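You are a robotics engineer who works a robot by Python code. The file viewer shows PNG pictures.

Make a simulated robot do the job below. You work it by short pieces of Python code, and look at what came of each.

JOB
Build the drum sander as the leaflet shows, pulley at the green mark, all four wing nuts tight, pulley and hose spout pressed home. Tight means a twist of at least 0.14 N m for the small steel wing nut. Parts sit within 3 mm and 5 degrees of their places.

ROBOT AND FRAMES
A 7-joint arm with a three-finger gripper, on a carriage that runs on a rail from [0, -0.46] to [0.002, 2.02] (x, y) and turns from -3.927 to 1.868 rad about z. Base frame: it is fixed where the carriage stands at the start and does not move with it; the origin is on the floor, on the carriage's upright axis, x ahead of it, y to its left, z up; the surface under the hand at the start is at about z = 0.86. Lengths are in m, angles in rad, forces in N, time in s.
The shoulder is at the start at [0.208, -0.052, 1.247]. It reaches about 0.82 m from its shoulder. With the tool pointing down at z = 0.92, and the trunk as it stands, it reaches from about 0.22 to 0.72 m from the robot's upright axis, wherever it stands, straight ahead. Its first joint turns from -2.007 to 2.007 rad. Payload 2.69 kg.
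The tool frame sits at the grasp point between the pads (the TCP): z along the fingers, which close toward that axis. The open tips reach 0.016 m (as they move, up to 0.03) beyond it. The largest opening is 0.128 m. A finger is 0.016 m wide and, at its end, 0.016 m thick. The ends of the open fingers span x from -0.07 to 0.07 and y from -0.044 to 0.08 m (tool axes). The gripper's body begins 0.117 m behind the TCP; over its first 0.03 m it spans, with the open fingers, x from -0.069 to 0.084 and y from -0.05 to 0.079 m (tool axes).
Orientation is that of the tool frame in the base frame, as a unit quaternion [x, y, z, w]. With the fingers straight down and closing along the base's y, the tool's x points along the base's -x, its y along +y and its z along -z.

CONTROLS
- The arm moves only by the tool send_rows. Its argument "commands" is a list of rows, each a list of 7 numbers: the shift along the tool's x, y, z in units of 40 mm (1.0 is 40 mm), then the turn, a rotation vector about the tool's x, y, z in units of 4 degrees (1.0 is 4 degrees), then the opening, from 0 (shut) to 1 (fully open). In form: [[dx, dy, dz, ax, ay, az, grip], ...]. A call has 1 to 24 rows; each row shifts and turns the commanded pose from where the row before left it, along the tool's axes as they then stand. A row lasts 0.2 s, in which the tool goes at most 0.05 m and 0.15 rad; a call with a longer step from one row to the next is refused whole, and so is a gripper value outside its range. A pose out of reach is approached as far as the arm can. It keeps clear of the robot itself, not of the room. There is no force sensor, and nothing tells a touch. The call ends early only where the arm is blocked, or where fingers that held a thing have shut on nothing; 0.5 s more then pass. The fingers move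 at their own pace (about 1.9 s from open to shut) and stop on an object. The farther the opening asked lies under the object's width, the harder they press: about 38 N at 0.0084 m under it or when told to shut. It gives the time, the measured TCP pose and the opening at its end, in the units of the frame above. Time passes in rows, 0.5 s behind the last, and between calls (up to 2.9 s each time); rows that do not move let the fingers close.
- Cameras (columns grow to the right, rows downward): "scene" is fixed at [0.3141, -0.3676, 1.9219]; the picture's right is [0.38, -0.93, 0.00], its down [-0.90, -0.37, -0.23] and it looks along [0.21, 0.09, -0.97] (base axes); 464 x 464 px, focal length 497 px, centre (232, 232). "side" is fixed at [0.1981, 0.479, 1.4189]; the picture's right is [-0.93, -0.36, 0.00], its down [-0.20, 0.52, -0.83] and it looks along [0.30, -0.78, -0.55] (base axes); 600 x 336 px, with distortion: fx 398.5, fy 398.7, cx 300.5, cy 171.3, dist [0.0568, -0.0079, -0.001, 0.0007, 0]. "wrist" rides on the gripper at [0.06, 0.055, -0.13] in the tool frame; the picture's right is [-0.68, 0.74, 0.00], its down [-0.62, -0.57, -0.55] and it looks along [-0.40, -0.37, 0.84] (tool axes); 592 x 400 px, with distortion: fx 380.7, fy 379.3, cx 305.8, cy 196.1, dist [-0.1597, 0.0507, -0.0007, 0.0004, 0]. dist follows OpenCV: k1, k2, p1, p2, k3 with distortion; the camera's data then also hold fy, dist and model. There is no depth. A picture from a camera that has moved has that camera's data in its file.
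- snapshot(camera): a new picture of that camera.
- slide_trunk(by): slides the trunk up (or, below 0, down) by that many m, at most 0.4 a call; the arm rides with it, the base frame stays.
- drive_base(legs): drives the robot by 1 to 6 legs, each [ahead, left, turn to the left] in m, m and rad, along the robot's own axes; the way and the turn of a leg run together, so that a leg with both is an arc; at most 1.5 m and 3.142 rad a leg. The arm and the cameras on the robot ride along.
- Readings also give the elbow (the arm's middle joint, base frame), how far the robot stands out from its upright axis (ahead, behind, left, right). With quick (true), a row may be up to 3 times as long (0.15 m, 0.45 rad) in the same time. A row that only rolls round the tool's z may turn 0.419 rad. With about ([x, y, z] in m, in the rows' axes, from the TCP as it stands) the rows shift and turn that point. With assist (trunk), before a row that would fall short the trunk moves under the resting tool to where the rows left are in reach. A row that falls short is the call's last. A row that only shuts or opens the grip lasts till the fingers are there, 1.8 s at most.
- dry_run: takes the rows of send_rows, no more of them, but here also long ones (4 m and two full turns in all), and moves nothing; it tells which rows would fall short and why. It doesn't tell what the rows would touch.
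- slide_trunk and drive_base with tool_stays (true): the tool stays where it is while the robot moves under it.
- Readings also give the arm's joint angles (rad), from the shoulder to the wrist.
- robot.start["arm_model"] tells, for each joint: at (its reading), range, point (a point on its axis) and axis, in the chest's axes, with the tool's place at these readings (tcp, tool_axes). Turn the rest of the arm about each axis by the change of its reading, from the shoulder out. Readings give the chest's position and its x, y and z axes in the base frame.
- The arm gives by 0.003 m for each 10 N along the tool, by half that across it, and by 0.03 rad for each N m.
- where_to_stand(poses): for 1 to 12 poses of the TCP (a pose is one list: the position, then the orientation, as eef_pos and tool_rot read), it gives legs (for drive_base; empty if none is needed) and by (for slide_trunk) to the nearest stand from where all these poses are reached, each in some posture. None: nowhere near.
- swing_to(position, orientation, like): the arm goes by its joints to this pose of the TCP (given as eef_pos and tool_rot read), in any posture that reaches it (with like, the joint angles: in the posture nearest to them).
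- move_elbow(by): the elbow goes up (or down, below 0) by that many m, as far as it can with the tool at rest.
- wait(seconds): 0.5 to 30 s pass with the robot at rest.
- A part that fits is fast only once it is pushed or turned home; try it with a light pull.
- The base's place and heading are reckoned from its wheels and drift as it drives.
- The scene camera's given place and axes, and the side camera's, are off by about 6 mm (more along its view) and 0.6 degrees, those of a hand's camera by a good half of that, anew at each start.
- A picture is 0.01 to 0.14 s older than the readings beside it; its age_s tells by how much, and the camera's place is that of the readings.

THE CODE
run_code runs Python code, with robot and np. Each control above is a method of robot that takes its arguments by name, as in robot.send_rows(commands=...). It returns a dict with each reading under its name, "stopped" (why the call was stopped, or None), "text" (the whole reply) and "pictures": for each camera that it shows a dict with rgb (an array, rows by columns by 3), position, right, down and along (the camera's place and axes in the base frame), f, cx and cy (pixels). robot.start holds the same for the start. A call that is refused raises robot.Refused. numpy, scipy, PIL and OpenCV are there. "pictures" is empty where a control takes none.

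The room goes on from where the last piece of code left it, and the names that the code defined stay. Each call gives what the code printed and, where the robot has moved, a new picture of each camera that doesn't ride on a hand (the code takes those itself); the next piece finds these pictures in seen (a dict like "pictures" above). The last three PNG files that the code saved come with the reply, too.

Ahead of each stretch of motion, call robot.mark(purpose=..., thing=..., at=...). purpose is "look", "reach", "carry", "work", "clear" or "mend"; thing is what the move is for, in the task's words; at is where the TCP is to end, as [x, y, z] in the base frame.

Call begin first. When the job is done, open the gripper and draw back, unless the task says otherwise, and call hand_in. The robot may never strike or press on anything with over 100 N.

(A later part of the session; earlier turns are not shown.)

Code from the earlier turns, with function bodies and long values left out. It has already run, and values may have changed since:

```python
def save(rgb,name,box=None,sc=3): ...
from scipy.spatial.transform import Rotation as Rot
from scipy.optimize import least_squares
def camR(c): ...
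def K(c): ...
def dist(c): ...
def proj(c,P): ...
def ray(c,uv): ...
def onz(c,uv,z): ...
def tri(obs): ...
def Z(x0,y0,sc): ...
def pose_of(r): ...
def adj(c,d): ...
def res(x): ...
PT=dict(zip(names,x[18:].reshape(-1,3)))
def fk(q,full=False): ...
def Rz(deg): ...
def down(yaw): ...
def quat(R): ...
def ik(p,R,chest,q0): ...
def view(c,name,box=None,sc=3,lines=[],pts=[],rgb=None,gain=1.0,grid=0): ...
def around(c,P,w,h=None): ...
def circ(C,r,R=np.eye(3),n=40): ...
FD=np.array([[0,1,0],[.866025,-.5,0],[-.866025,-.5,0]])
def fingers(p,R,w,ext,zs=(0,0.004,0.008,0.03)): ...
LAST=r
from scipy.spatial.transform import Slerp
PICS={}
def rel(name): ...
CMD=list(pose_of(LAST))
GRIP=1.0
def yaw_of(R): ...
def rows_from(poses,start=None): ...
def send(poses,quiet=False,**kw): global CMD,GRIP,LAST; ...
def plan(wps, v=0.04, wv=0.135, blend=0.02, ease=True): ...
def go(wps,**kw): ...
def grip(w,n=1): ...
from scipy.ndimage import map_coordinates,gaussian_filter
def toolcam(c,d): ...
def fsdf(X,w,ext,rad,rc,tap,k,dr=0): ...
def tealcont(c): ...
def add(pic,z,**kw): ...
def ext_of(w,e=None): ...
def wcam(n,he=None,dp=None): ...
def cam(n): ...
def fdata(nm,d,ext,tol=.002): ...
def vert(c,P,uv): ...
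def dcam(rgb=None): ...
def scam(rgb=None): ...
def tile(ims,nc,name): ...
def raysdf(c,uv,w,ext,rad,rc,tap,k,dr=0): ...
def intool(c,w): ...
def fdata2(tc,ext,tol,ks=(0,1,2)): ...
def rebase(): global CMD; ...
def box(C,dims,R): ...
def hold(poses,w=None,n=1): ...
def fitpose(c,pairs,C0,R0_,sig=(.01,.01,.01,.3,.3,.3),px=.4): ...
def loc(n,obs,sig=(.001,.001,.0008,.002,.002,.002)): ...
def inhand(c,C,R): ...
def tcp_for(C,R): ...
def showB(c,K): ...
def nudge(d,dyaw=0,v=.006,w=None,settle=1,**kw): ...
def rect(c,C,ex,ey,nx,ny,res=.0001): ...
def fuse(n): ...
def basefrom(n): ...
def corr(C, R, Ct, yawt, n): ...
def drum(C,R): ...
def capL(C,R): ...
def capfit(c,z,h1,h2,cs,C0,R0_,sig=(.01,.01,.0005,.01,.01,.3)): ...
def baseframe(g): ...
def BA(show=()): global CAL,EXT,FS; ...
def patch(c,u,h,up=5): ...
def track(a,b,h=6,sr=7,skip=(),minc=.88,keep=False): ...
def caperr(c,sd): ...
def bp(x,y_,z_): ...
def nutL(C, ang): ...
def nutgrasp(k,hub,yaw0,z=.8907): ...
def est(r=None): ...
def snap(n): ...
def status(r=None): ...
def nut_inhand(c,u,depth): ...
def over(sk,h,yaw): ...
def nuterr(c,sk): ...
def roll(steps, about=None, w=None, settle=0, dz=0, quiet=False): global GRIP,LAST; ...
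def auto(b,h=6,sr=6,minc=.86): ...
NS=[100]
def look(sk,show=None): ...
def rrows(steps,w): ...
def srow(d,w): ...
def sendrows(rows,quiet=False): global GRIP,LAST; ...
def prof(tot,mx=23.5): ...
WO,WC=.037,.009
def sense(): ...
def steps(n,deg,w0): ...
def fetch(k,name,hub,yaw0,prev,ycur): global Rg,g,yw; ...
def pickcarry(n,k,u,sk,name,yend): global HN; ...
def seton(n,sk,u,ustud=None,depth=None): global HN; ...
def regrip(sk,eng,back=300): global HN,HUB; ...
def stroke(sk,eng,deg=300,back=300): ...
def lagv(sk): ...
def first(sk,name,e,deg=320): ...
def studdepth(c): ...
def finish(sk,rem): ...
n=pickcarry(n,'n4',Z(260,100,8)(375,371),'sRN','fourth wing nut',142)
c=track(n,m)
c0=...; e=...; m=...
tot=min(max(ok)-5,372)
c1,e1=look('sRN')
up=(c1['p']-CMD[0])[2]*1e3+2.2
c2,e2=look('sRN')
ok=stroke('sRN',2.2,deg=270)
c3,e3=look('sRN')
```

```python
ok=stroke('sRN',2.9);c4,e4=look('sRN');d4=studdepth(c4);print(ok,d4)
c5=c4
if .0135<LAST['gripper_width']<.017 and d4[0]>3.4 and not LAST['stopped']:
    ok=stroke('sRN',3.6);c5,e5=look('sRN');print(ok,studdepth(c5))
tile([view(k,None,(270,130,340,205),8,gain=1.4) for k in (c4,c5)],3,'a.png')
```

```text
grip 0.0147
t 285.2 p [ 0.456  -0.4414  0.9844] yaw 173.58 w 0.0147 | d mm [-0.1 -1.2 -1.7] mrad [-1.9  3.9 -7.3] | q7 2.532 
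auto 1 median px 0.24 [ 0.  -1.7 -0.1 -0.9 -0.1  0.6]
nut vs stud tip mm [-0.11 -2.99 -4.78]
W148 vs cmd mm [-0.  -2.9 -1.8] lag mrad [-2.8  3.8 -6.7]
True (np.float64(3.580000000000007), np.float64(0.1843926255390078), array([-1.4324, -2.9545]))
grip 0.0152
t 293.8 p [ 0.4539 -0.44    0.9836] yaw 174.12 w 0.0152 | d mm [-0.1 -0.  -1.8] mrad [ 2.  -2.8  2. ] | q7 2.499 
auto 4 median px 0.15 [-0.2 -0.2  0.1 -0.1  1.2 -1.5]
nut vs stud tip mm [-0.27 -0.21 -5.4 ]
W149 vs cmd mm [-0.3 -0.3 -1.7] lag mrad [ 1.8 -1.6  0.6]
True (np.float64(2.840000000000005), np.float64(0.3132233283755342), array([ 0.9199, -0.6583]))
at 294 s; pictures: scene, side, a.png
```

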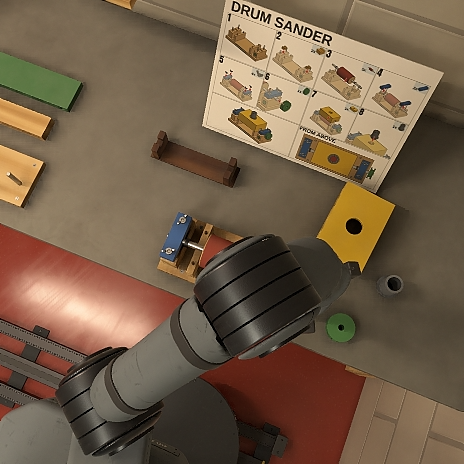

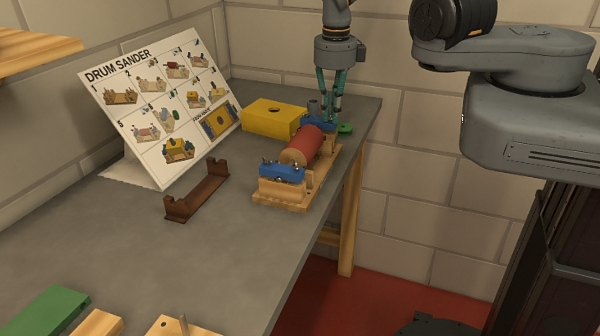

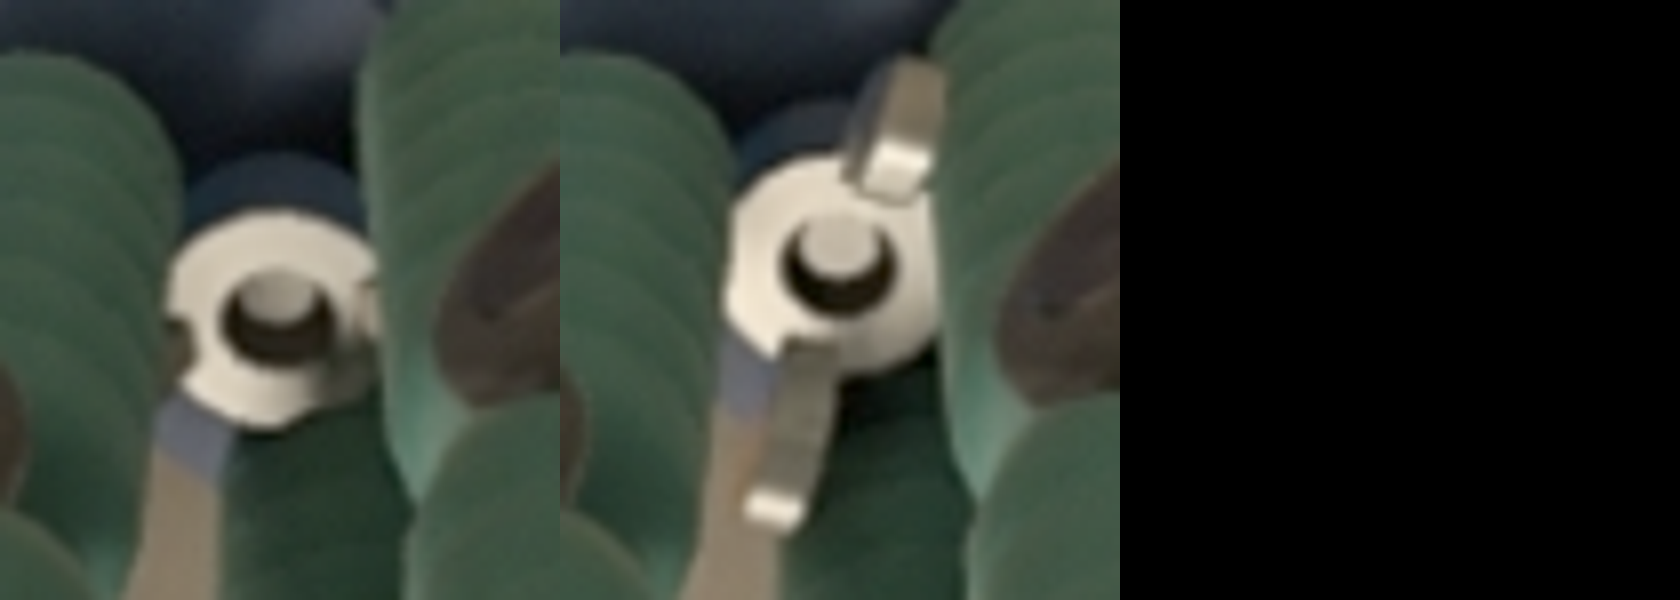

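```python
finish('sRN',268)
```

```text
grip 0.0156
auto 4 median px 0.08 [ 0.3 -0.3  0.1  0.5 -0.1 -3. ]
nut vs stud tip mm [ 0.51 -0.09 -5.52]
W150 vs cmd mm [ 0.7 -0.  -1.6] lag mrad [-2.3  7.3 -3.9]
depth 2.9200000000000057 0.04430729846561805
t 301.6 p [ 0.4518 -0.4392  0.984 ] yaw -102.67 w 0.0191 | d mm [-2.2  0.  -1.2] mrad [-0.4 -8.1 23.3] | q7 1.143 
218 lag 23.3 w 19.1 [-2.2  0.  -1.2]
auto 2 median px 0.44 [-0.1 -0.5  0.1 -0.1 -0.5  1.3]
nut vs stud tip mm [-2.16 -0.5  -5.01]
W151 vs cmd mm [-2.4 -0.5 -1.1] lag mrad [-0.5 -8.5 24.6]
(np.float64(1.8600000000000028), np.float64(0.049273559636810946), array([-0.3783,  2.7667]))
at 302 s; pictures: scene, side, a.png
```

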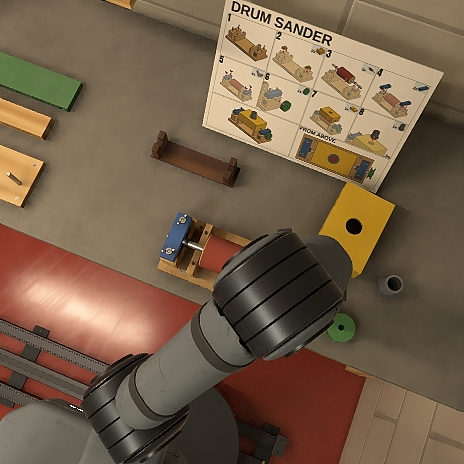

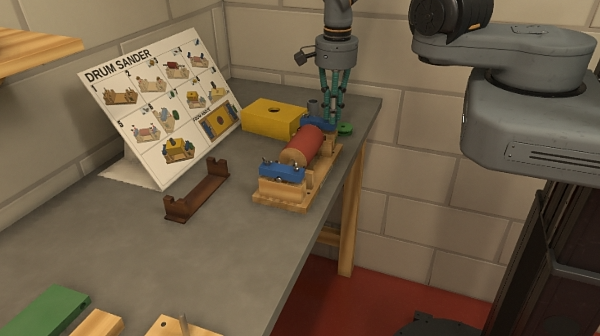

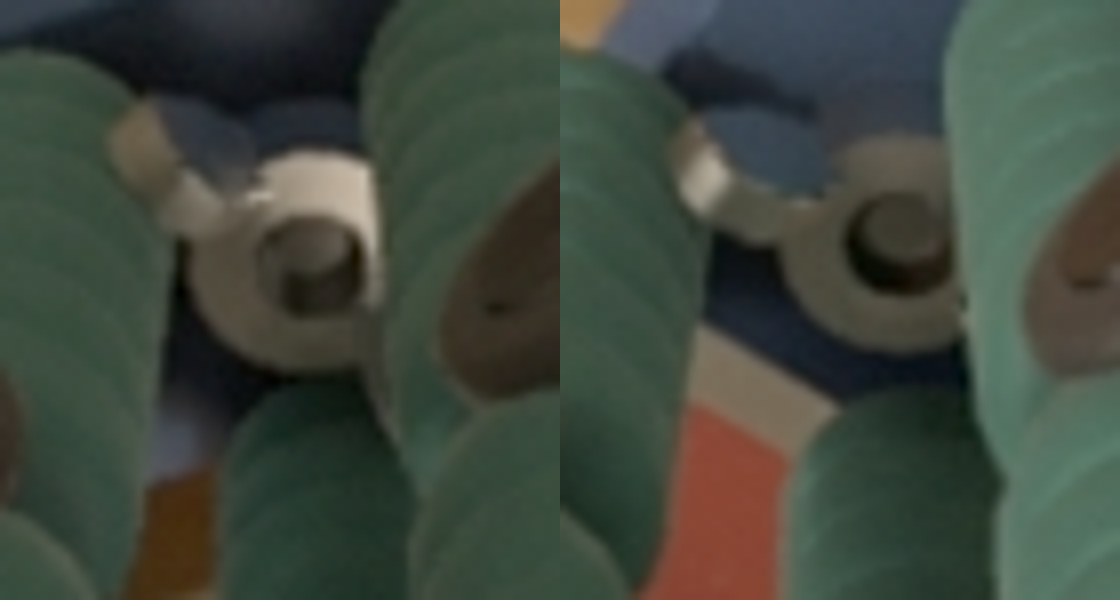

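```python
S=cam('S');D=cam('D')
view(S,'a.png',(195,0,450,200),6)
for k in PICS:
    if k[0]=='W':
        c=cam(k);u=proj(c,PT['pul'])[0]
        if 0<u[0]<592 and -10<u[1]<400 and (PT['pul']-c['position'])@c['along']>.05: print(k,u.round(0),round(np.linalg.norm(PT['pul']-c['position']),3),end=' | ')
tile([view(cam('W151'),None,None,2),view(cam('W150'),None,None,2)],2,'b.png')
```

```text
a.png Z(195,0,6)
W1 [ 90. 223.] 0.713 | W2 [ 34. 319.] 0.587 | W0 [ 89. 223.] 0.714 | W15 [190. 213.] 0.304 | W16 [179. 241.] 0.281 | W17 [176. 245.] 0.276 | W18 [190. 208.] 0.31 | W19 [ 11. 381.] 0.584 | W21 [172. 345.] 0.386 | W22 [169. 361.] 0.378 | W23 [185. 336.] 0.489 | W109 [404. 397.] 0.503 | W126 [534.  65.] 0.276 | W127 [533.  61.] 0.275 | W128 [536.  68.] 0.277 | W129 [534.  70.] 0.275 | W130 [536.  63.] 0.272 | W132 [385. 257.] 0.317 | W133 [403. 250.] 0.315 | W151 [448. 199.] 0.293 |
at 302 s; pictures: a.png
```

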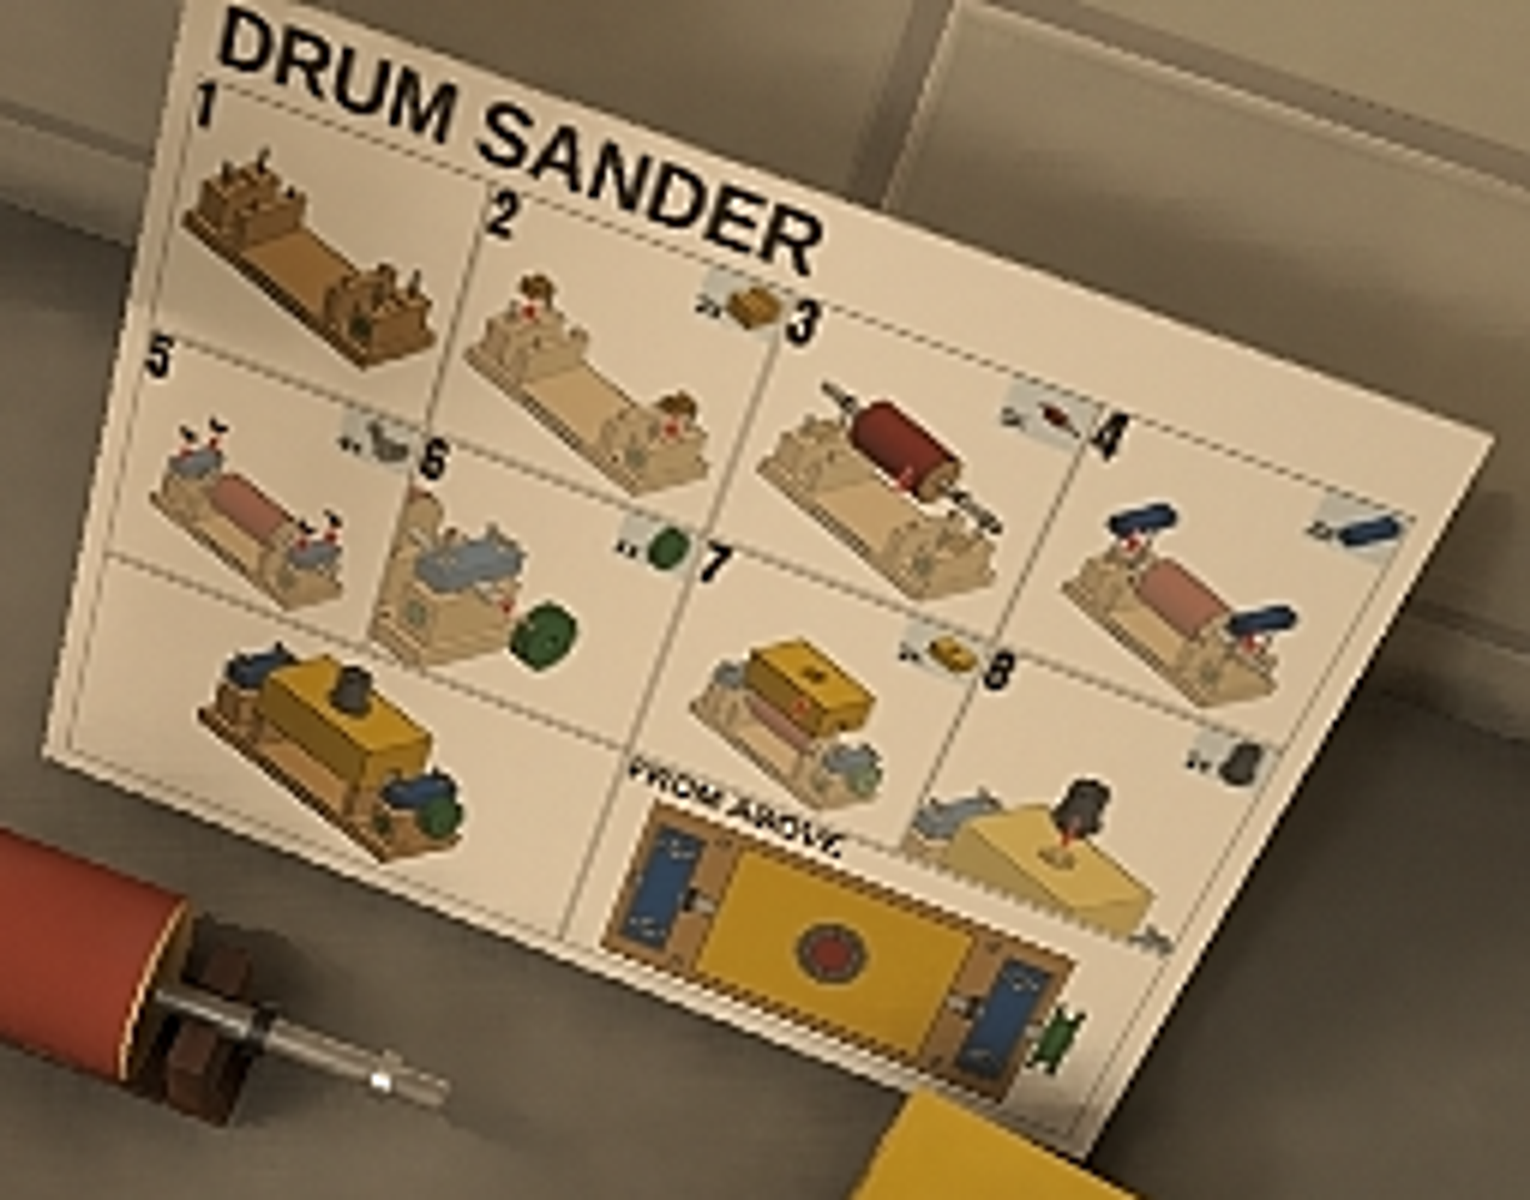

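```python
ims=[]
for k in ('W151','W127','W130','W15','W16','W133'):
    c=cam(k);u=proj(c,PT['pul'])[0];b=(u[0]-55,u[1]-62,u[0]+55,u[1]+48)
    ims.append(view(c,None,b,5,[circ(PT['pul'],.03),circ(PT['pul'],.006),circ(PT['pul']-[0,0,.018],.03)],gain=1.5))
tile(ims,3,'a.png')
Dn=dcam(seen['side']['rgb']);u=proj(Dn,PT['pul'])[0]
view(Dn,'b.png',(u[0]-30,u[1]-35,u[0]+20,u[1]+15),14,gain=1.3)
ims=[]
for k in ('W135','W140','W123','W127','W146','W149'):
    c=cam(k);u=proj(c,bp(0,-.160,.933))[0];b=(u[0]-55,u[1]-55,u[0]+55,u[1]+55);Ry=Rot.from_euler('x',90,degrees=True).as_matrix()
    ims.append(view(c,None,b,5,[circ(bp(0,-.172,.933),.006,Ry),circ(bp(0,-.152,.933),.0085,Ry)],gain=1.3))
tile(ims,3,'c.png')
```

```text
b.png Z(313,91,14)
at 302 s; pictures: a.png, b.png, c.png
```

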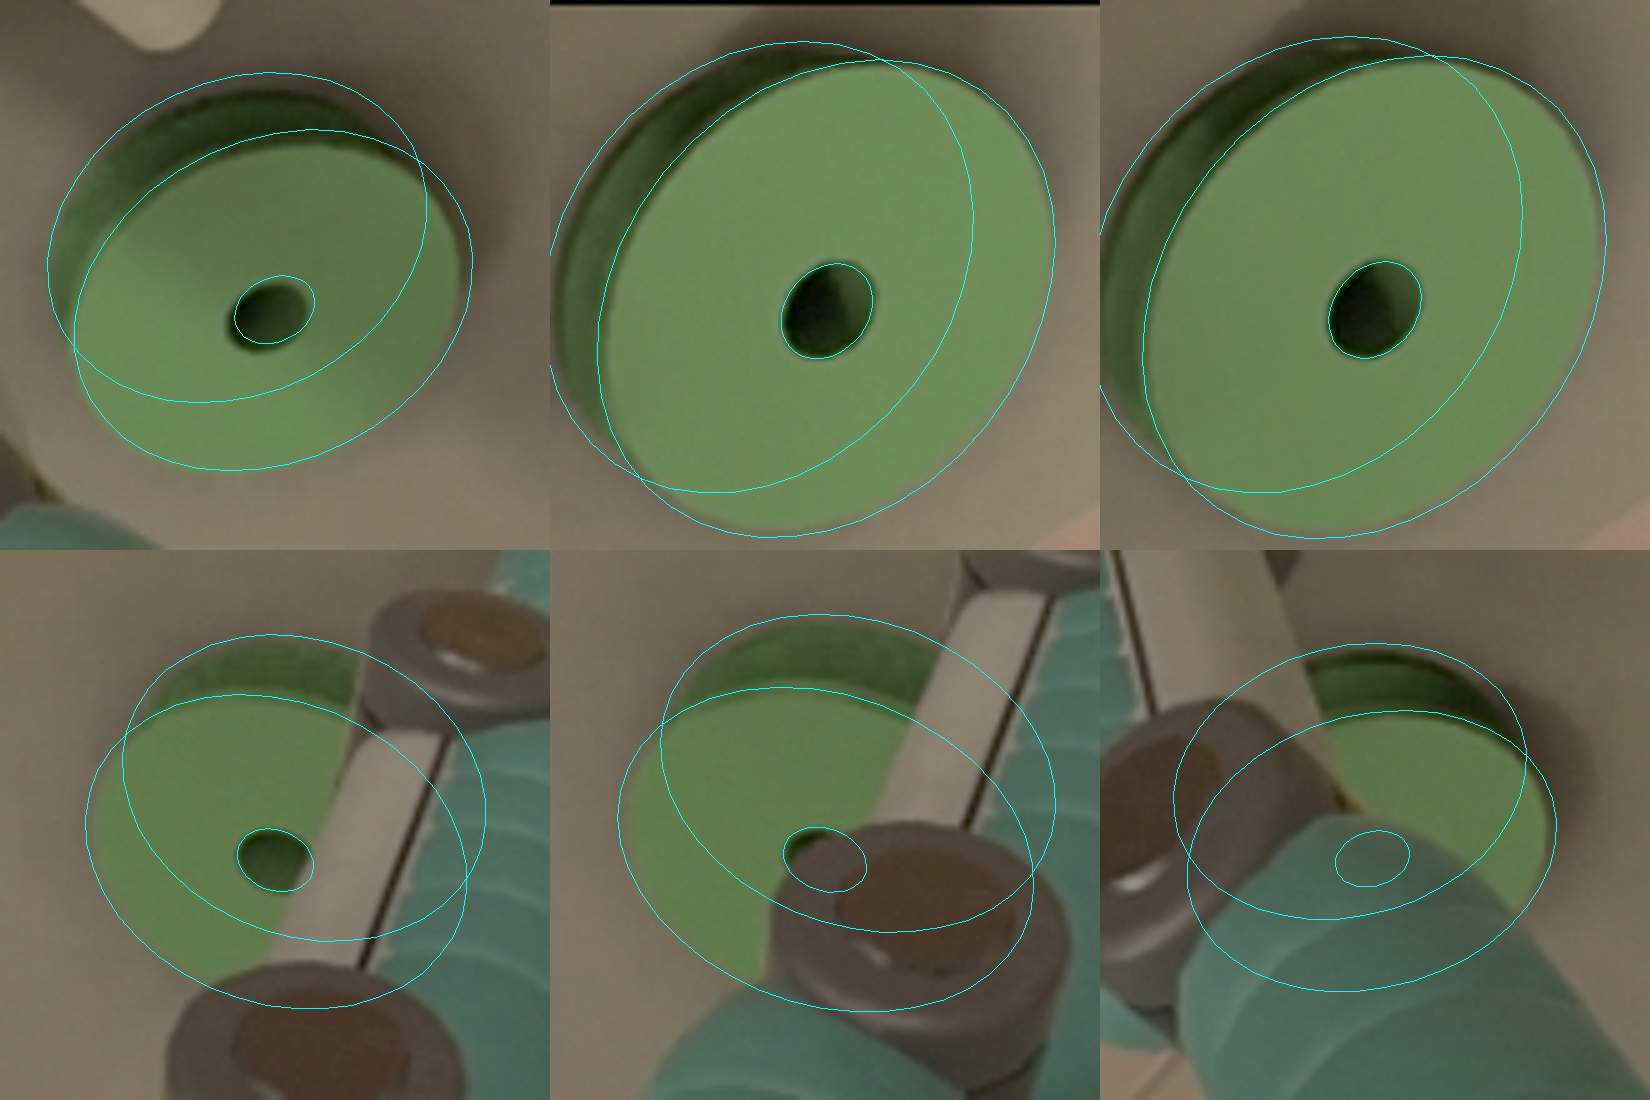

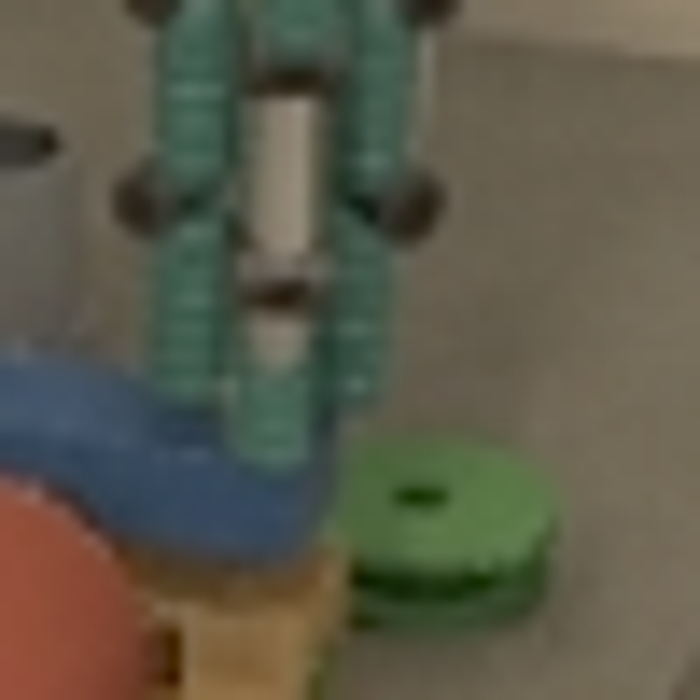

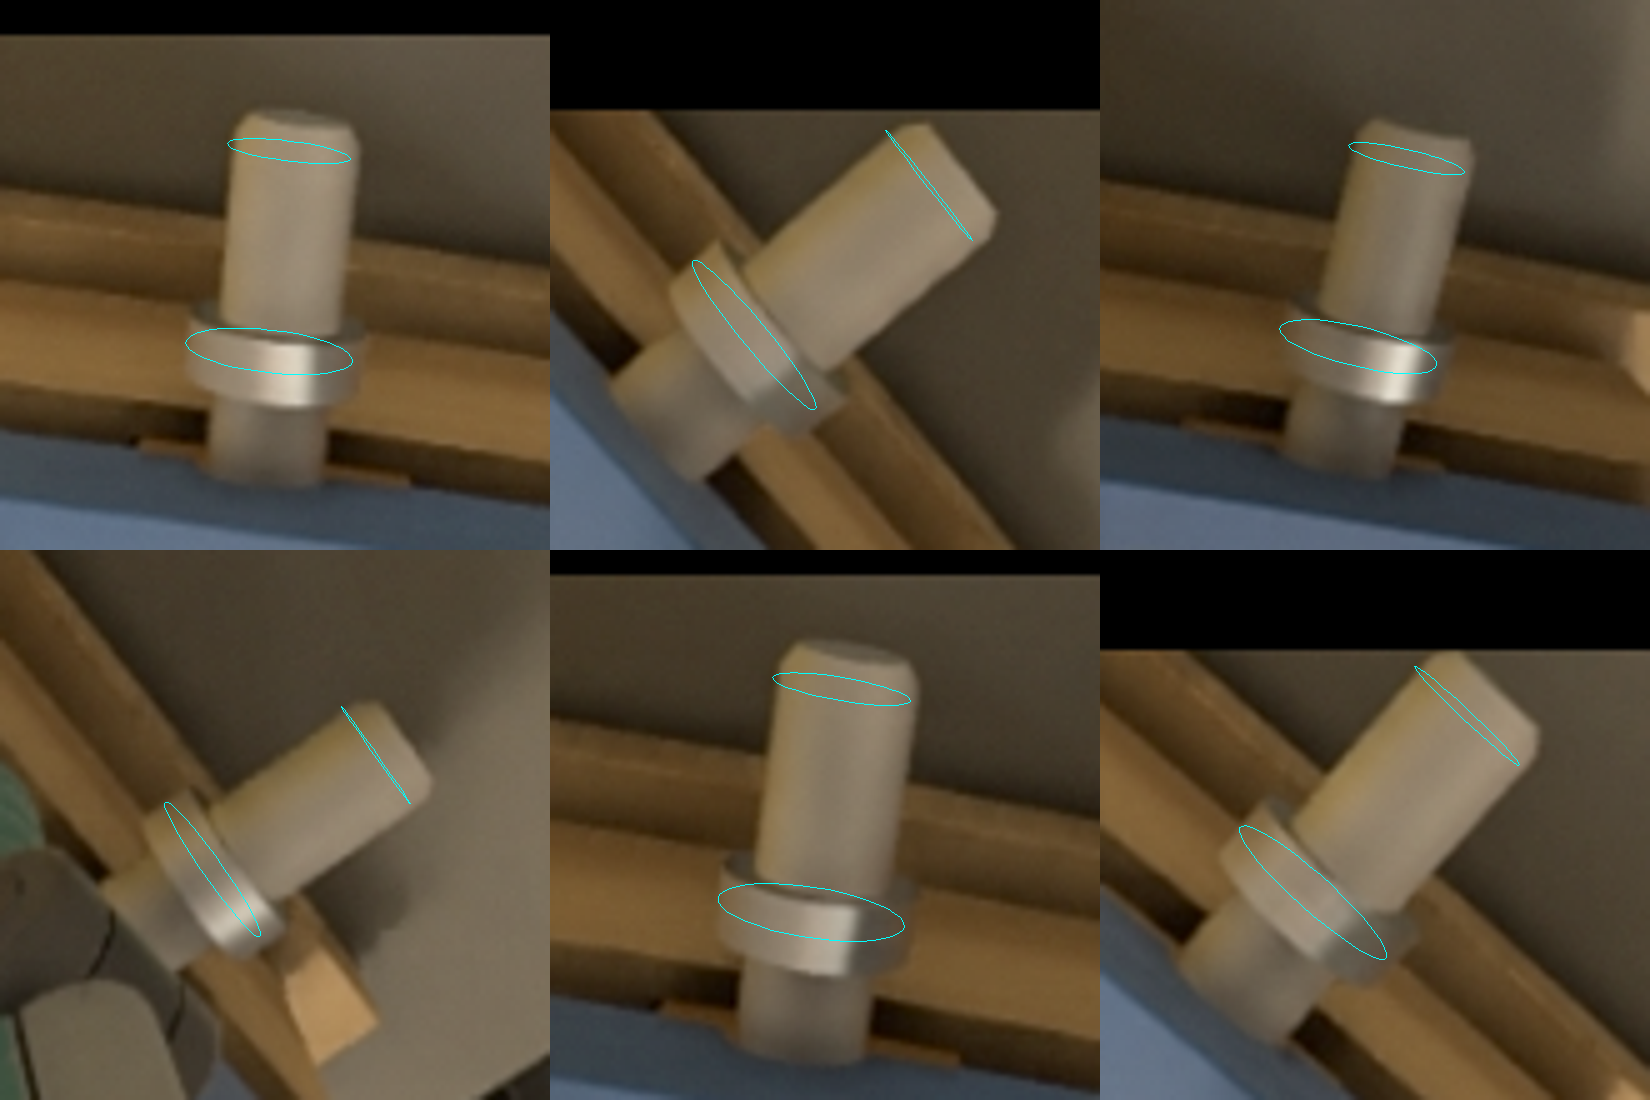

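```python
obs=[]
for k,uv in (('W135',(297,117)),('W140',(412,167)),('W123',(322,127)),('W127',(404,190)),('W146',(300,100)),('W149',(398,138))):
    c=cam(k);u=proj(c,bp(0,-.160,.933))[0];obs.append((c,np.round(u-55)+np.array(uv)/5))
SE,res=tri(obs);print('shaft end',SE,res.round(1),bp(0,-.175,.933))
def greenfit(c,C0,R0=np.eye(3),r=.029):
    pass
obs=[]
for k,uv in (('W151',(267,317)),('W127',(278,311)),('W130',(274,311)),('W15',(277,309))):
    c=cam(k);u=proj(c,PT['pul'])[0];obs.append((c,np.round(u-[55,62])+np.array(uv)/5))
print('pulley',tri(obs))
CH=np.array([-0.00005,-0.3003,1.2673]);qn=np.array(LAST['joint angles'])
def tilted(axis,lat,a):
    # tool frame for pulley axis (into the face), lateral lean direction lat, tilt a
    a=np.radians(a);axis=np.array(axis,float);lat=np.array(lat,float);tz=np.cos(a)*axis+np.sin(a)*lat;ty=-np.sin(a)*axis+np.cos(a)*lat
    return np.c_[np.cross(ty,tz),ty,tz]
GP=np.array([0,-.0213,.019])
for a in (40,45,50):
  for az in (-30,-15,0,15,30):
    R=tilted([0,0,-1],Rz(az)@[1,0,0],a);p=PT['pul']-[0,0,.0015]-R@GP;q,er=ik(p,R,CH,qn);pts=fk(q,True)[2]+CH
    print('pick',a,az,q.round(2),round(er,4),'wrist',pts[5].round(3),'elbow',pts[3].round(3))
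  for ph in (0,15,30,45,60):
    R=tilted([0,1,0],[np.sin(np.radians(ph)),0,-np.cos(np.radians(ph))],a);p=SE+[0,-.025,0]-R@GP;q,er=ik(p,R,CH,np.r_[qn[:6],2.0]);pts=fk(q,True)[2]+CH
    print('ins ',a,ph,q.round(2),round(er,4),'wrist',pts[5].round(3),'elbow',pts[3].round(3))
```

```text
shaft end [ 0.4889 -0.4906  0.9332] [-0.1  0.   0.1 -0.4 -0.6  0.   0.5 -0.   0.4  0.3 -0.   0.3] [ 0.4893 -0.4903  0.933 ]
pulley (array([ 0.4516, -0.5666,  0.8778]), array([ 0.9424, -1.1961, -0.103 ,  0.4013,  0.3118,  0.1407, -0.8949, -0.2547]))
pick 40 -30 [-0.23  1.42  1.16  2.33 -0.18 -1.16  1.64] 0.0 wrist [ 0.3   -0.478  1.12 ] elbow [ 0.317 -0.521  1.351]
pick 40 -15 [ 0.04  1.23  1.16  2.36 -0.44 -1.11  1.47] 0.0 wrist [ 0.282 -0.521  1.12 ] elbow [ 0.298 -0.572  1.349]
pick 40 0 [ 0.31  0.97  1.16  2.34 -0.68 -1.    1.38] 0.0 wrist [ 0.276 -0.566  1.12 ] elbow [ 0.29  -0.613  1.35 ]
pick 40 15 [ 0.54  0.67  1.15  2.27 -0.94 -0.89  1.41] 0.0 wrist [ 0.282 -0.612  1.12 ] elbow [ 0.293 -0.639  1.354]
pick 40 30 [ 0.72  0.4   1.14  2.14 -1.27 -0.81  1.57] 0.0 wrist [ 0.3   -0.654  1.12 ] elbow [ 0.298 -0.652  1.355]
ins  40 0 [ 0.68  0.18  1.48  0.92 -0.04  1.8   1.46] 0.0 wrist [ 0.489 -0.758  1.109] elbow [ 0.37  -0.619  1.257]
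ins  40 15 [0.65 0.3  1.41 1.16 0.17 1.59 1.19] 0.0 wrist [ 0.443 -0.758  1.103] elbow [ 0.353 -0.631  1.279]
ins  40 30 [0.64 0.4  1.41 1.28 0.32 1.53 0.85] 0.0 wrist [ 0.401 -0.758  1.086] elbow [ 0.333 -0.643  1.279]
ins  40 45 [0.64 0.48 1.47 1.31 0.41 1.57 0.5 ] 0.0 wrist [ 0.365 -0.758  1.058] elbow [ 0.313 -0.653  1.262]
ins  40 60 [0.66 0.51 1.57 1.26 0.45 1.7  0.17] 0.0 wrist [ 0.337 -0.758  1.021] elbow [ 0.296 -0.661  1.232]
pick 45 -30 [-0.29  1.53  1.22  2.32 -0.18 -1.31  1.65] 0.0 wrist [ 0.282 -0.468  1.103] elbow [ 0.301 -0.523  1.332]
pick 45 -15 [ 0.03  1.33  1.23  2.35 -0.47 -1.23  1.46] 0.0 wrist [ 0.263 -0.516  1.103] elbow [ 0.277 -0.582  1.329]
pick 45 0 [ 0.33  1.03  1.23  2.33 -0.72 -1.1   1.36] 0.0 wrist [ 0.256 -0.566  1.103] elbow [ 0.269 -0.626  1.331]
pick 45 15 [ 0.57  0.7   1.21  2.25 -0.98 -0.98  1.41] 0.0 wrist [ 0.263 -0.617  1.103] elbow [ 0.274 -0.654  1.336]
pick 45 30 [ 0.75  0.42  1.2   2.1  -1.3  -0.91  1.59] 0.0 wrist [ 0.282 -0.665  1.103] elbow [ 0.283 -0.666  1.339]
ins  45 0 [0.61 0.25 1.37 1.09 0.01 1.62 1.52] 0.0 wrist [ 0.489 -0.742  1.13 ] elbow [ 0.376 -0.61   1.289]
ins  45 15 [0.59 0.38 1.31 1.31 0.23 1.43 1.21] 0.0 wrist [ 0.438 -0.742  1.123] elbow [ 0.355 -0.622  1.308]
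ins  45 30 [0.56 0.51 1.32 1.43 0.39 1.38 0.85] 0.0 wrist [ 0.391 -0.742  1.103] elbow [ 0.332 -0.635  1.305]
ins  45 45 [0.55 0.61 1.39 1.44 0.49 1.45 0.48] 0.0 wrist [ 0.35  -0.742  1.072] elbow [ 0.309 -0.647  1.284]
ins  45 60 [0.57 0.66 1.51 1.39 0.52 1.6  0.13] 0.0 wrist [ 0.319 -0.742  1.031] elbow [ 0.289 -0.657  1.249]
pick 50 -30 [-0.32  1.63  1.3   2.3  -0.19 -1.45  1.65] 0.0 wrist [ 0.266 -0.459  1.085] elbow [ 0.284 -0.527  1.31 ]
pick 50 -15 [ 0.04  1.4   1.31  2.33 -0.52 -1.34  1.44] 0.0 wrist [ 0.244 -0.511  1.085] elbow [ 0.255 -0.591  1.307]
pick 50 0 [ 0.36  1.07  1.3   2.3  -0.78 -1.19  1.35] 0.0 wrist [ 0.237 -0.566  1.085] elbow [ 0.247 -0.639  1.31 ]
pick 50 15 [ 0.61  0.72  1.28  2.21 -1.03 -1.07  1.41] 0.0 wrist [ 0.244 -0.622  1.085] elbow [ 0.255 -0.668  1.317]
pick 50 30 [ 0.79  0.44  1.26  2.05 -1.34 -1.    1.61] 0.0 wrist [ 0.266 -0.674  1.085] elbow [ 0.267 -0.679  1.321]
ins  50 0 [0.55 0.31 1.28 1.23 0.04 1.46 1.57] 0.0 wrist [ 0.489 -0.724  1.149] elbow [ 0.38  -0.598  1.316]
ins  50 15 [0.52 0.45 1.22 1.45 0.28 1.28 1.24] 0.0 wrist [ 0.433 -0.724  1.141] elbow [ 0.356 -0.611  1.333]
ins  50 30 [0.48 0.62 1.24 1.55 0.47 1.25 0.83] 0.0 wrist [ 0.381 -0.724  1.12 ] elbow [ 0.329 -0.624  1.327]
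ins  50 45 [0.45 0.76 1.33 1.56 0.57 1.34 0.44] 0.0 wrist [ 0.337 -0.724  1.085] elbow [ 0.303 -0.637  1.302]
ins  50 60 [0.47 0.82 1.46 1.49 0.58 1.51 0.09] 0.0 wrist [ 0.302 -0.724  1.041] elbow [ 0.281 -0.649  1.263]
at 302 s; pictures: none, as the robot has not moved
```

```python
PT['pul']=np.array([0.4519,-0.5665,0.8783]);AT=50
GP=np.array([0,-.0212,.020])
Rp=tilted([0,0,-1],Rz(0)@[1,0,0],AT);pp=PT['pul']-[0,0,.0025]-Rp@GP
def spheres(p,R,w):
    e=ext_of(w);S_=[]
    for f in FD:
        for z in np.arange(.008,.06,.008): S_.append((f*(w/2+.008)+[0,0,e-z],.009))
        S_.append((f*(w/2+.015)+[0,0,e-.042],.011))
        for t in np.linspace(0,1,6): S_.append((f*((w/2+.012)*(1-t)+.04*t)+[0,0,(e-.05)*(1-t)-.117*t],.014))
    for z in (-.135,-.16,-.19,-.22):
        for t in np.arange(0,6.28,.5): S_.append((np.array([.04*np.cos(t),.04*np.sin(t),z]),.02))
        S_.append((np.array([-.065,0,z]),.025))
    S_.append((np.array([.065,.06,-.145]),.032))
    return np.array([p+R@s for s,_ in S_]),np.array([r for _,r in S_])
BOX={'plate':([.424,-.467,.86],[.555,-.164,.878]),'capR':([.439,-.458,.86],[.54,-.423,.969]),'capL':([.439,-.208,.86],[.54,-.173,.969]),'drum':([.434,-.40,.86],[.545,-.23,.968]),'shaft':([.48,-.491,.924],[.498,-.45,.942]),'hood':([.563,-.585,.86],[.742,-.452,.922]),'spout':([.548,-.655,.86],[.592,-.611,.913]),'table':([.387,-1,0],[1,1,.8603]),'wall':([0,-1.5,0],[1,-.855,2])}
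def clear(poses,skip=()):
    out={}
    for i,(p,R,g) in enumerate(poses):
        C,r=spheres(p,R,g*.128)
        for k,(lo,hi) in BOX.items():
            if k in skip: continue
            d=(np.linalg.norm(np.maximum(np.maximum(np.array(lo)-C,C-np.array(hi)),0),axis=1)-r).min()*1e3
            if k not in out or d<out[k][0]: out[k]=(round(d,1),i)
    return out
g0=GRIP;GRIP=WO/.128
Rm=Slerp([0,1],Rot.from_matrix([CMD[1],Rp]))(.55).as_matrix()
P1=plan([(CMD[0]+[0,-.002,.04],None,WO),([.44,-.555,1.0],Rm,.082),(pp-.035*Rp[:,2]+[0,0,.008],Rp,.082)],v=.035)
GRIP=g0
print(len(P1),clear(P1[2:]),[ (p.round(3)) for p,_,_ in P1[:4]])
print(robot.dry_run(commands=rows_from(P1))['text'])
```

```text
10 {'plate': (np.float64(53.8), 7), 'capR': (np.float64(11.5), 1), 'capL': (np.float64(226.7), 0), 'drum': (np.float64(43.3), 0), 'shaft': (np.float64(48.7), 2), 'hood': (np.float64(91.3), 5), 'spout': (np.float64(92.8), 7), 'table': (np.float64(34.9), 7), 'wall': (np.float64(198.5), 7)} [array([ 0.454, -0.44 ,  1.   ]), array([ 0.453, -0.449,  1.022]), array([ 0.45 , -0.477,  1.017]), array([ 0.446, -0.507,  1.011])]
every row is in reach
at 302 s; pictures: scene, side
```

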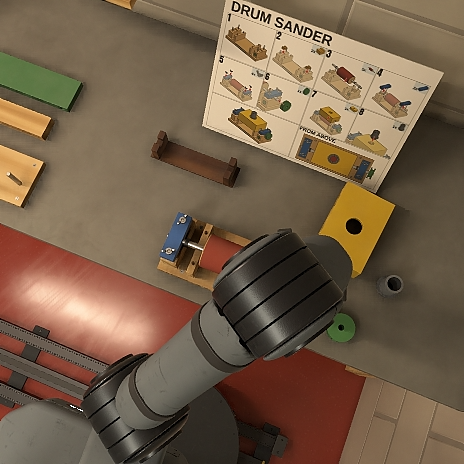

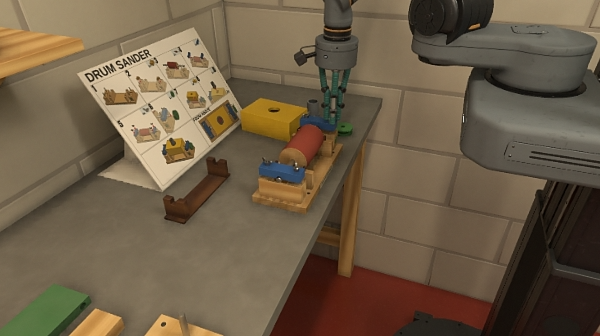

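```python
robot.mark(purpose='clear',thing='fourth wing nut',at=list(CMD[0]))
sendrows(rrows([0],WO));c6=snap('W152');print(studdepth(c6))
robot.mark(purpose='reach',thing='pulley',at=list(pp))
P1=plan([(CMD[0]+[0,-.002,.04],None,WO),([.44,-.555,1.0],Rm,.082),(pp-.035*Rp[:,2]+[0,0,.008],Rp,.082)],v=.035)
send(hold(P1));print(LAST['joint angles'],LAST['chest position'])
c=snap('W153');NS[0]=153
view(c,'a.png',None,2.5,[circ(PT['pul'],.029),circ(PT['pul'],.006),circ(PT['pul']-[0,0,.018],.029)]+fingers(c['p'],c['R'],LAST['gripper_width'],ext_of(LAST['gripper_width']),(0.004,)),pts=[PT[k] for k in('spt','h1','h2','h3','h4')],gain=1.3)
view(c6,'b.png',(230,90,380,240),5,gain=1.3)
```

```text
t 302.4 p [ 0.4543 -0.438   0.9842] yaw -103.77 w 0.0366 | d mm [ 0.3  1.3 -1. ] mrad [-3.5  0.2  4. ] | q7 1.199 
(np.float64(2.5200000000000045), np.float64(0.07251075952346611), array([-2.1215,  1.0783]))
t 305.1 p [ 0.4242 -0.5661  0.9337] yaw -90.24 w 0.0816 | d mm [ 0.8  0.4 -1.7] mrad [ 1.8  2.3 -2.1] | q7 -1.62 
[-0.59, 2.107, 1.196, 1.777, 1.21, 1.021, -1.62] [-0.0, -0.3009, 1.2659]
a.png Z(0,0,2.5)
b.png Z(230,90,5)
at 305 s; pictures: scene, side, a.png, b.png
```

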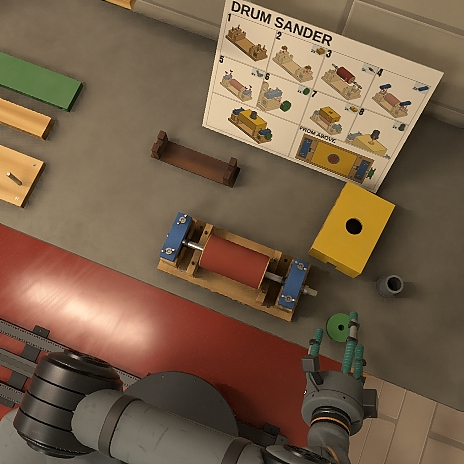

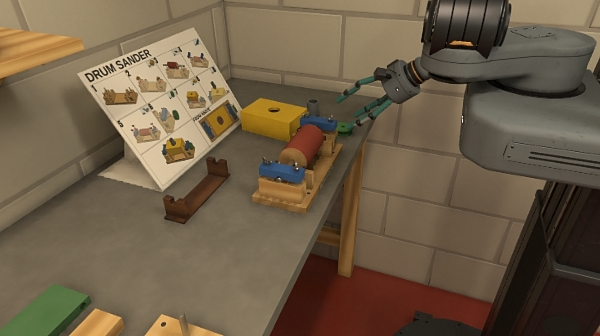

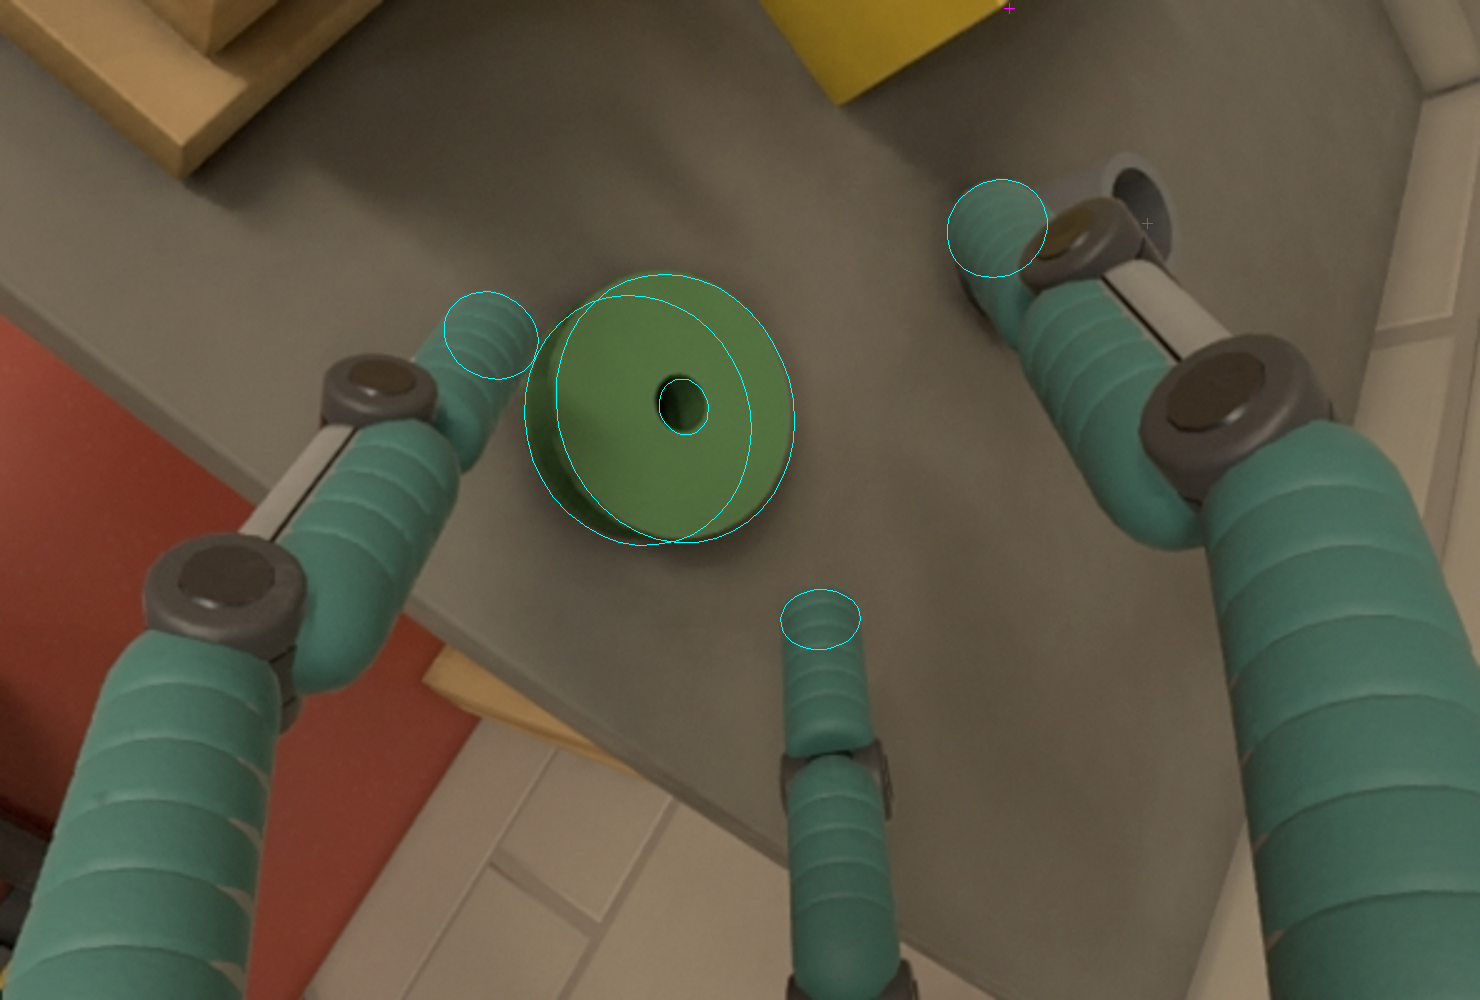

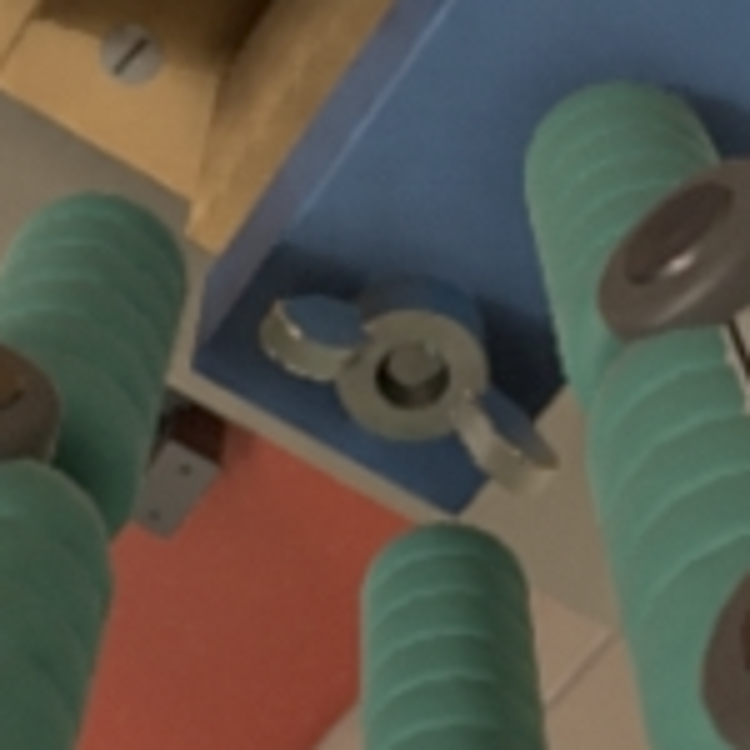

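```python
def greenness(c):
    a=c['rgb'].astype(float)+6;return gaussian_filter((a[...,1]-a[...,0])/(a[...,1]+a[...,0]),.6)
def edges(c,img,C,R,r,sg,sr=3,n=72):
    t=np.linspace(0,2*np.pi,n,endpoint=False);d=np.c_[np.cos(t),np.sin(t),0*t]@R.T;u=proj(c,C+r*d);tn=np.roll(u,-1,0)-np.roll(u,1,0);N=np.c_[tn[:,1],-tn[:,0]];N/=np.linalg.norm(N,axis=1)[:,None]
    N*=np.sign(((u-u.mean(0))*N).sum(1))[:,None];s=np.arange(-sr,sr+.01,.05)
    f=lambda o:map_coordinates(img,[u[:,1,None]+N[:,1,None]*(s+o)-.5,u[:,0,None]+N[:,0,None]*(s+o)-.5],order=3)
    g=sg*(f(.7)-f(-.7));i=g.argmax(1);return t,u+N*s[i][:,None],N,g.max(1)*((i>2)&(i<len(s)-3))
def fitpul(c,C0,R0,sig=(.005,.005,.005,.1,.1),sr=4,rr=None,show=None):
    lum=gaussian_filter(c['rgb'][...,1].astype(float),.5);gr=greenness(c);x=np.zeros(6)
    pose=lambda x:(C0+x[:3],R0@Rot.from_rotvec([x[3],x[4],0]).as_matrix())
    for it in range(3):
        C,R=pose(x);v=C-c['position'];ax=R[:,2]*np.sign(R[:,2]@v);E=[]
        s_=sr if it==0 else 1.8
        t,u,N,g=edges(c,gr,C,R,PR,-1,s_);d=np.c_[np.cos(t),np.sin(t),0*t]@R.T;fr=((C+PR*d-c['position'])*d).sum(1)/np.linalg.norm(v)
        m=(g>.04)&(fr>.06);E.append((t[m],u[m],N[m],0,0))
        t,u,N,g=edges(c,lum,C,R,PR,-1,s_);m=(g>6)&(fr<-.15);E.append((t[m],u[m],N[m],0,0))
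        t,u,N,g=edges(c,gaussian_filter(c['rgb'][...,0].astype(float),.5),C+ax*PH,R,PR,1,s_);m=(g>6)&(fr<-.15);E.append((t[m],u[m],N[m],0,PH))
        t,u,N,g=edges(c,lum,C,R,.0062+x[5],1,s_,24);m=g>5;E.append((t[m],u[m],N[m],1,0))
        def f(x):
            C,R=pose(x);ax=R[:,2]*np.sign(R[:,2]@v)
            return np.r_[np.concatenate([((proj(c,C+ax*h+((.0062+x[5]) if b else PR)*np.c_[np.cos(t),np.sin(t),0*t]@R.T)-u)*N).sum(1) for t,u,N,b,h in E if len(t)])/.3,x/np.r_[sig,.0005]]
        r=least_squares(f,x,x_scale=.001,loss='cauchy',f_scale=1.5);x=r.x
    C,R=pose(x);print('pul',[len(e[0]) for e in E],'med %.2f'%np.median(abs(r.fun[:-6]*.3)),'d',(x[:3]*1e3).round(2),'tilt',np.degrees(x[3:5]).round(2),'bore r %.2f'%(6.2+x[5]*1e3))
    if show:
        u=proj(c,C)[0];view(c,show,(u[0]-100,u[1]-100,u[0]+100,u[1]+100),5,[circ(C,PR,R),circ(C,.0062,R),circ(C+ax*PH,PR,R)],gain=1.4)
    return C,R
PR=.029;PH=.018
Cp,Rq=fitpul(c,PT['pul'],np.eye(3),show='a.png')
Cp,Rq=fitpul(c,PT['pul'],np.eye(3),sig=(.005,.005,.0003,.001,.001))
print(onz(c,np.array([181,146])/2.5,.878),PT['bRN'])
```

```text
pul [40, 18, 18, 24] med 0.19 d [ 0.57  0.78 -0.66] tilt [-0.17  0.33] bore r 6.19
a.png Z(173,61,5)
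pul [40, 19, 18, 24] med 0.15 d [ 0.62  0.71 -0.8 ] tilt [0.   0.03] bore r 6.18
[ 0.4242 -0.4642  0.878 ] [ 0.4247 -0.4645  0.8783]
at 305 s; pictures: a.png
```

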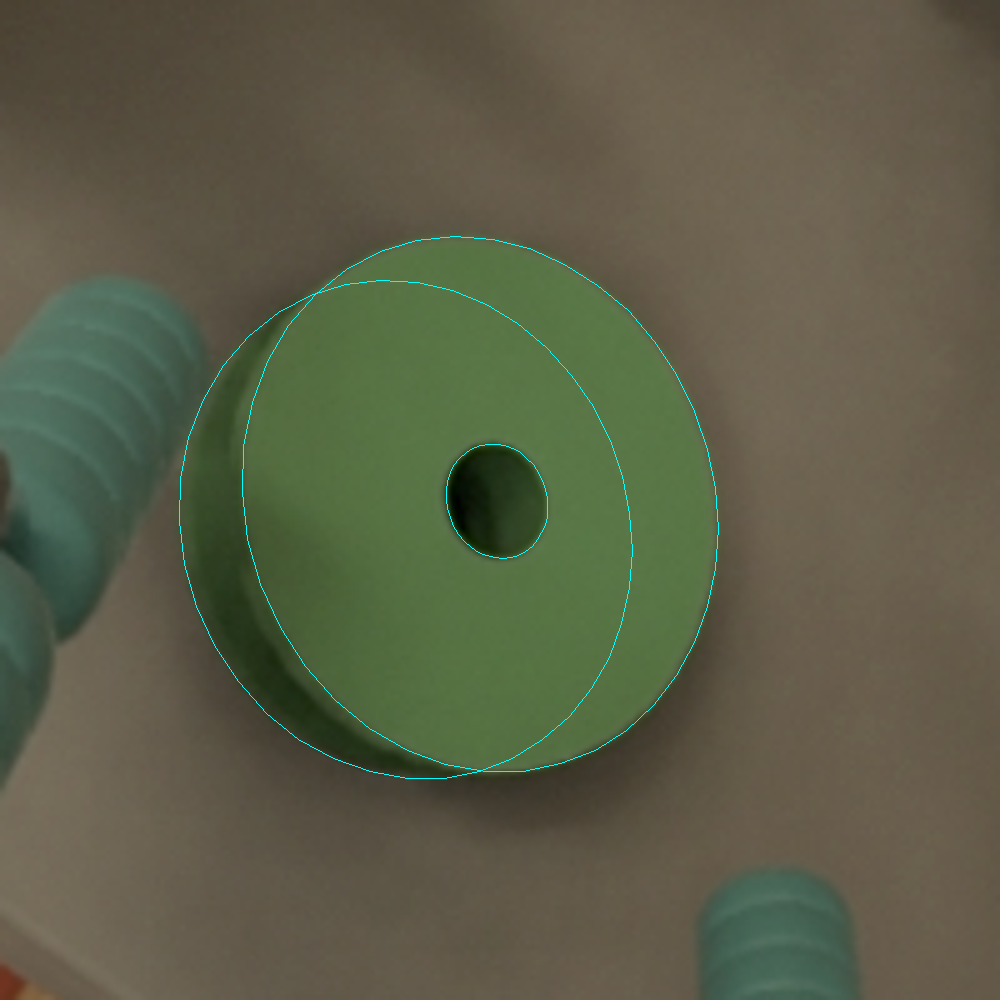

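```python
basefrom('W153');pp=Cp-[0,0,.0023]-Rp@GP
send(hold(plan([(pp,Rp,.078)],v=.02)))
c=snap('W154');C1,R1=fitpul(c,Cp,np.eye(3),sig=(.005,.005,.003,.003,.003))
err=(c['p']+c['R']@GP-(C1-[0,0,.0023]))*1e3;print('pinch point vs aim mm',err.round(2))
if abs(err).max()>1.3:
    nudge(-err*.8);c=snap('W154');C1,R1=fitpul(c,Cp,np.eye(3),sig=(.005,.005,.003,.003,.003));err=(c['p']+c['R']@GP-(C1-[0,0,.0023]))*1e3;print(err.round(2))
print('before',inhand(c,C1,R1)[0])
send([(CMD[0],CMD[1],.0625/.128)]*2)
c=snap('W155');NS[0]=155;C2,R2=fitpul(c,C1,np.eye(3),show='a.png');print('after',inhand(c,C2,R2)[0])
```

```text
t 306.3 p [ 0.4505 -0.5656  0.9049] yaw -90.14 w 0.0786 | d mm [-0.3  0.2  0.6] mrad [ 0.7  2.5 -1.5] | q7 -1.634 
pul [38, 20, 1, 24] med 0.17 d [-0.49 -0.32  1.74] tilt [0.02 1.23] bore r 6.21
pinch point vs aim mm [ 0.08  0.51 -1.17]
before [-0.0005 -0.0186  0.0177]
t 311.7 p [ 0.4506 -0.5656  0.9048] yaw -90.04 w 0.0671 | d mm [-0.3  0.2  0.5] mrad [-0.2  2.5 -1. ] | q7 -1.635 
pul [35, 7, 5, 24] med 0.16 d [0.04 0.95 0.15] tilt [0.34 1.06] bore r 6.19
a.png Z(176,96,5)
after [ 0.0005 -0.0184  0.0175]
at 312 s; pictures: scene, side, a.png
```

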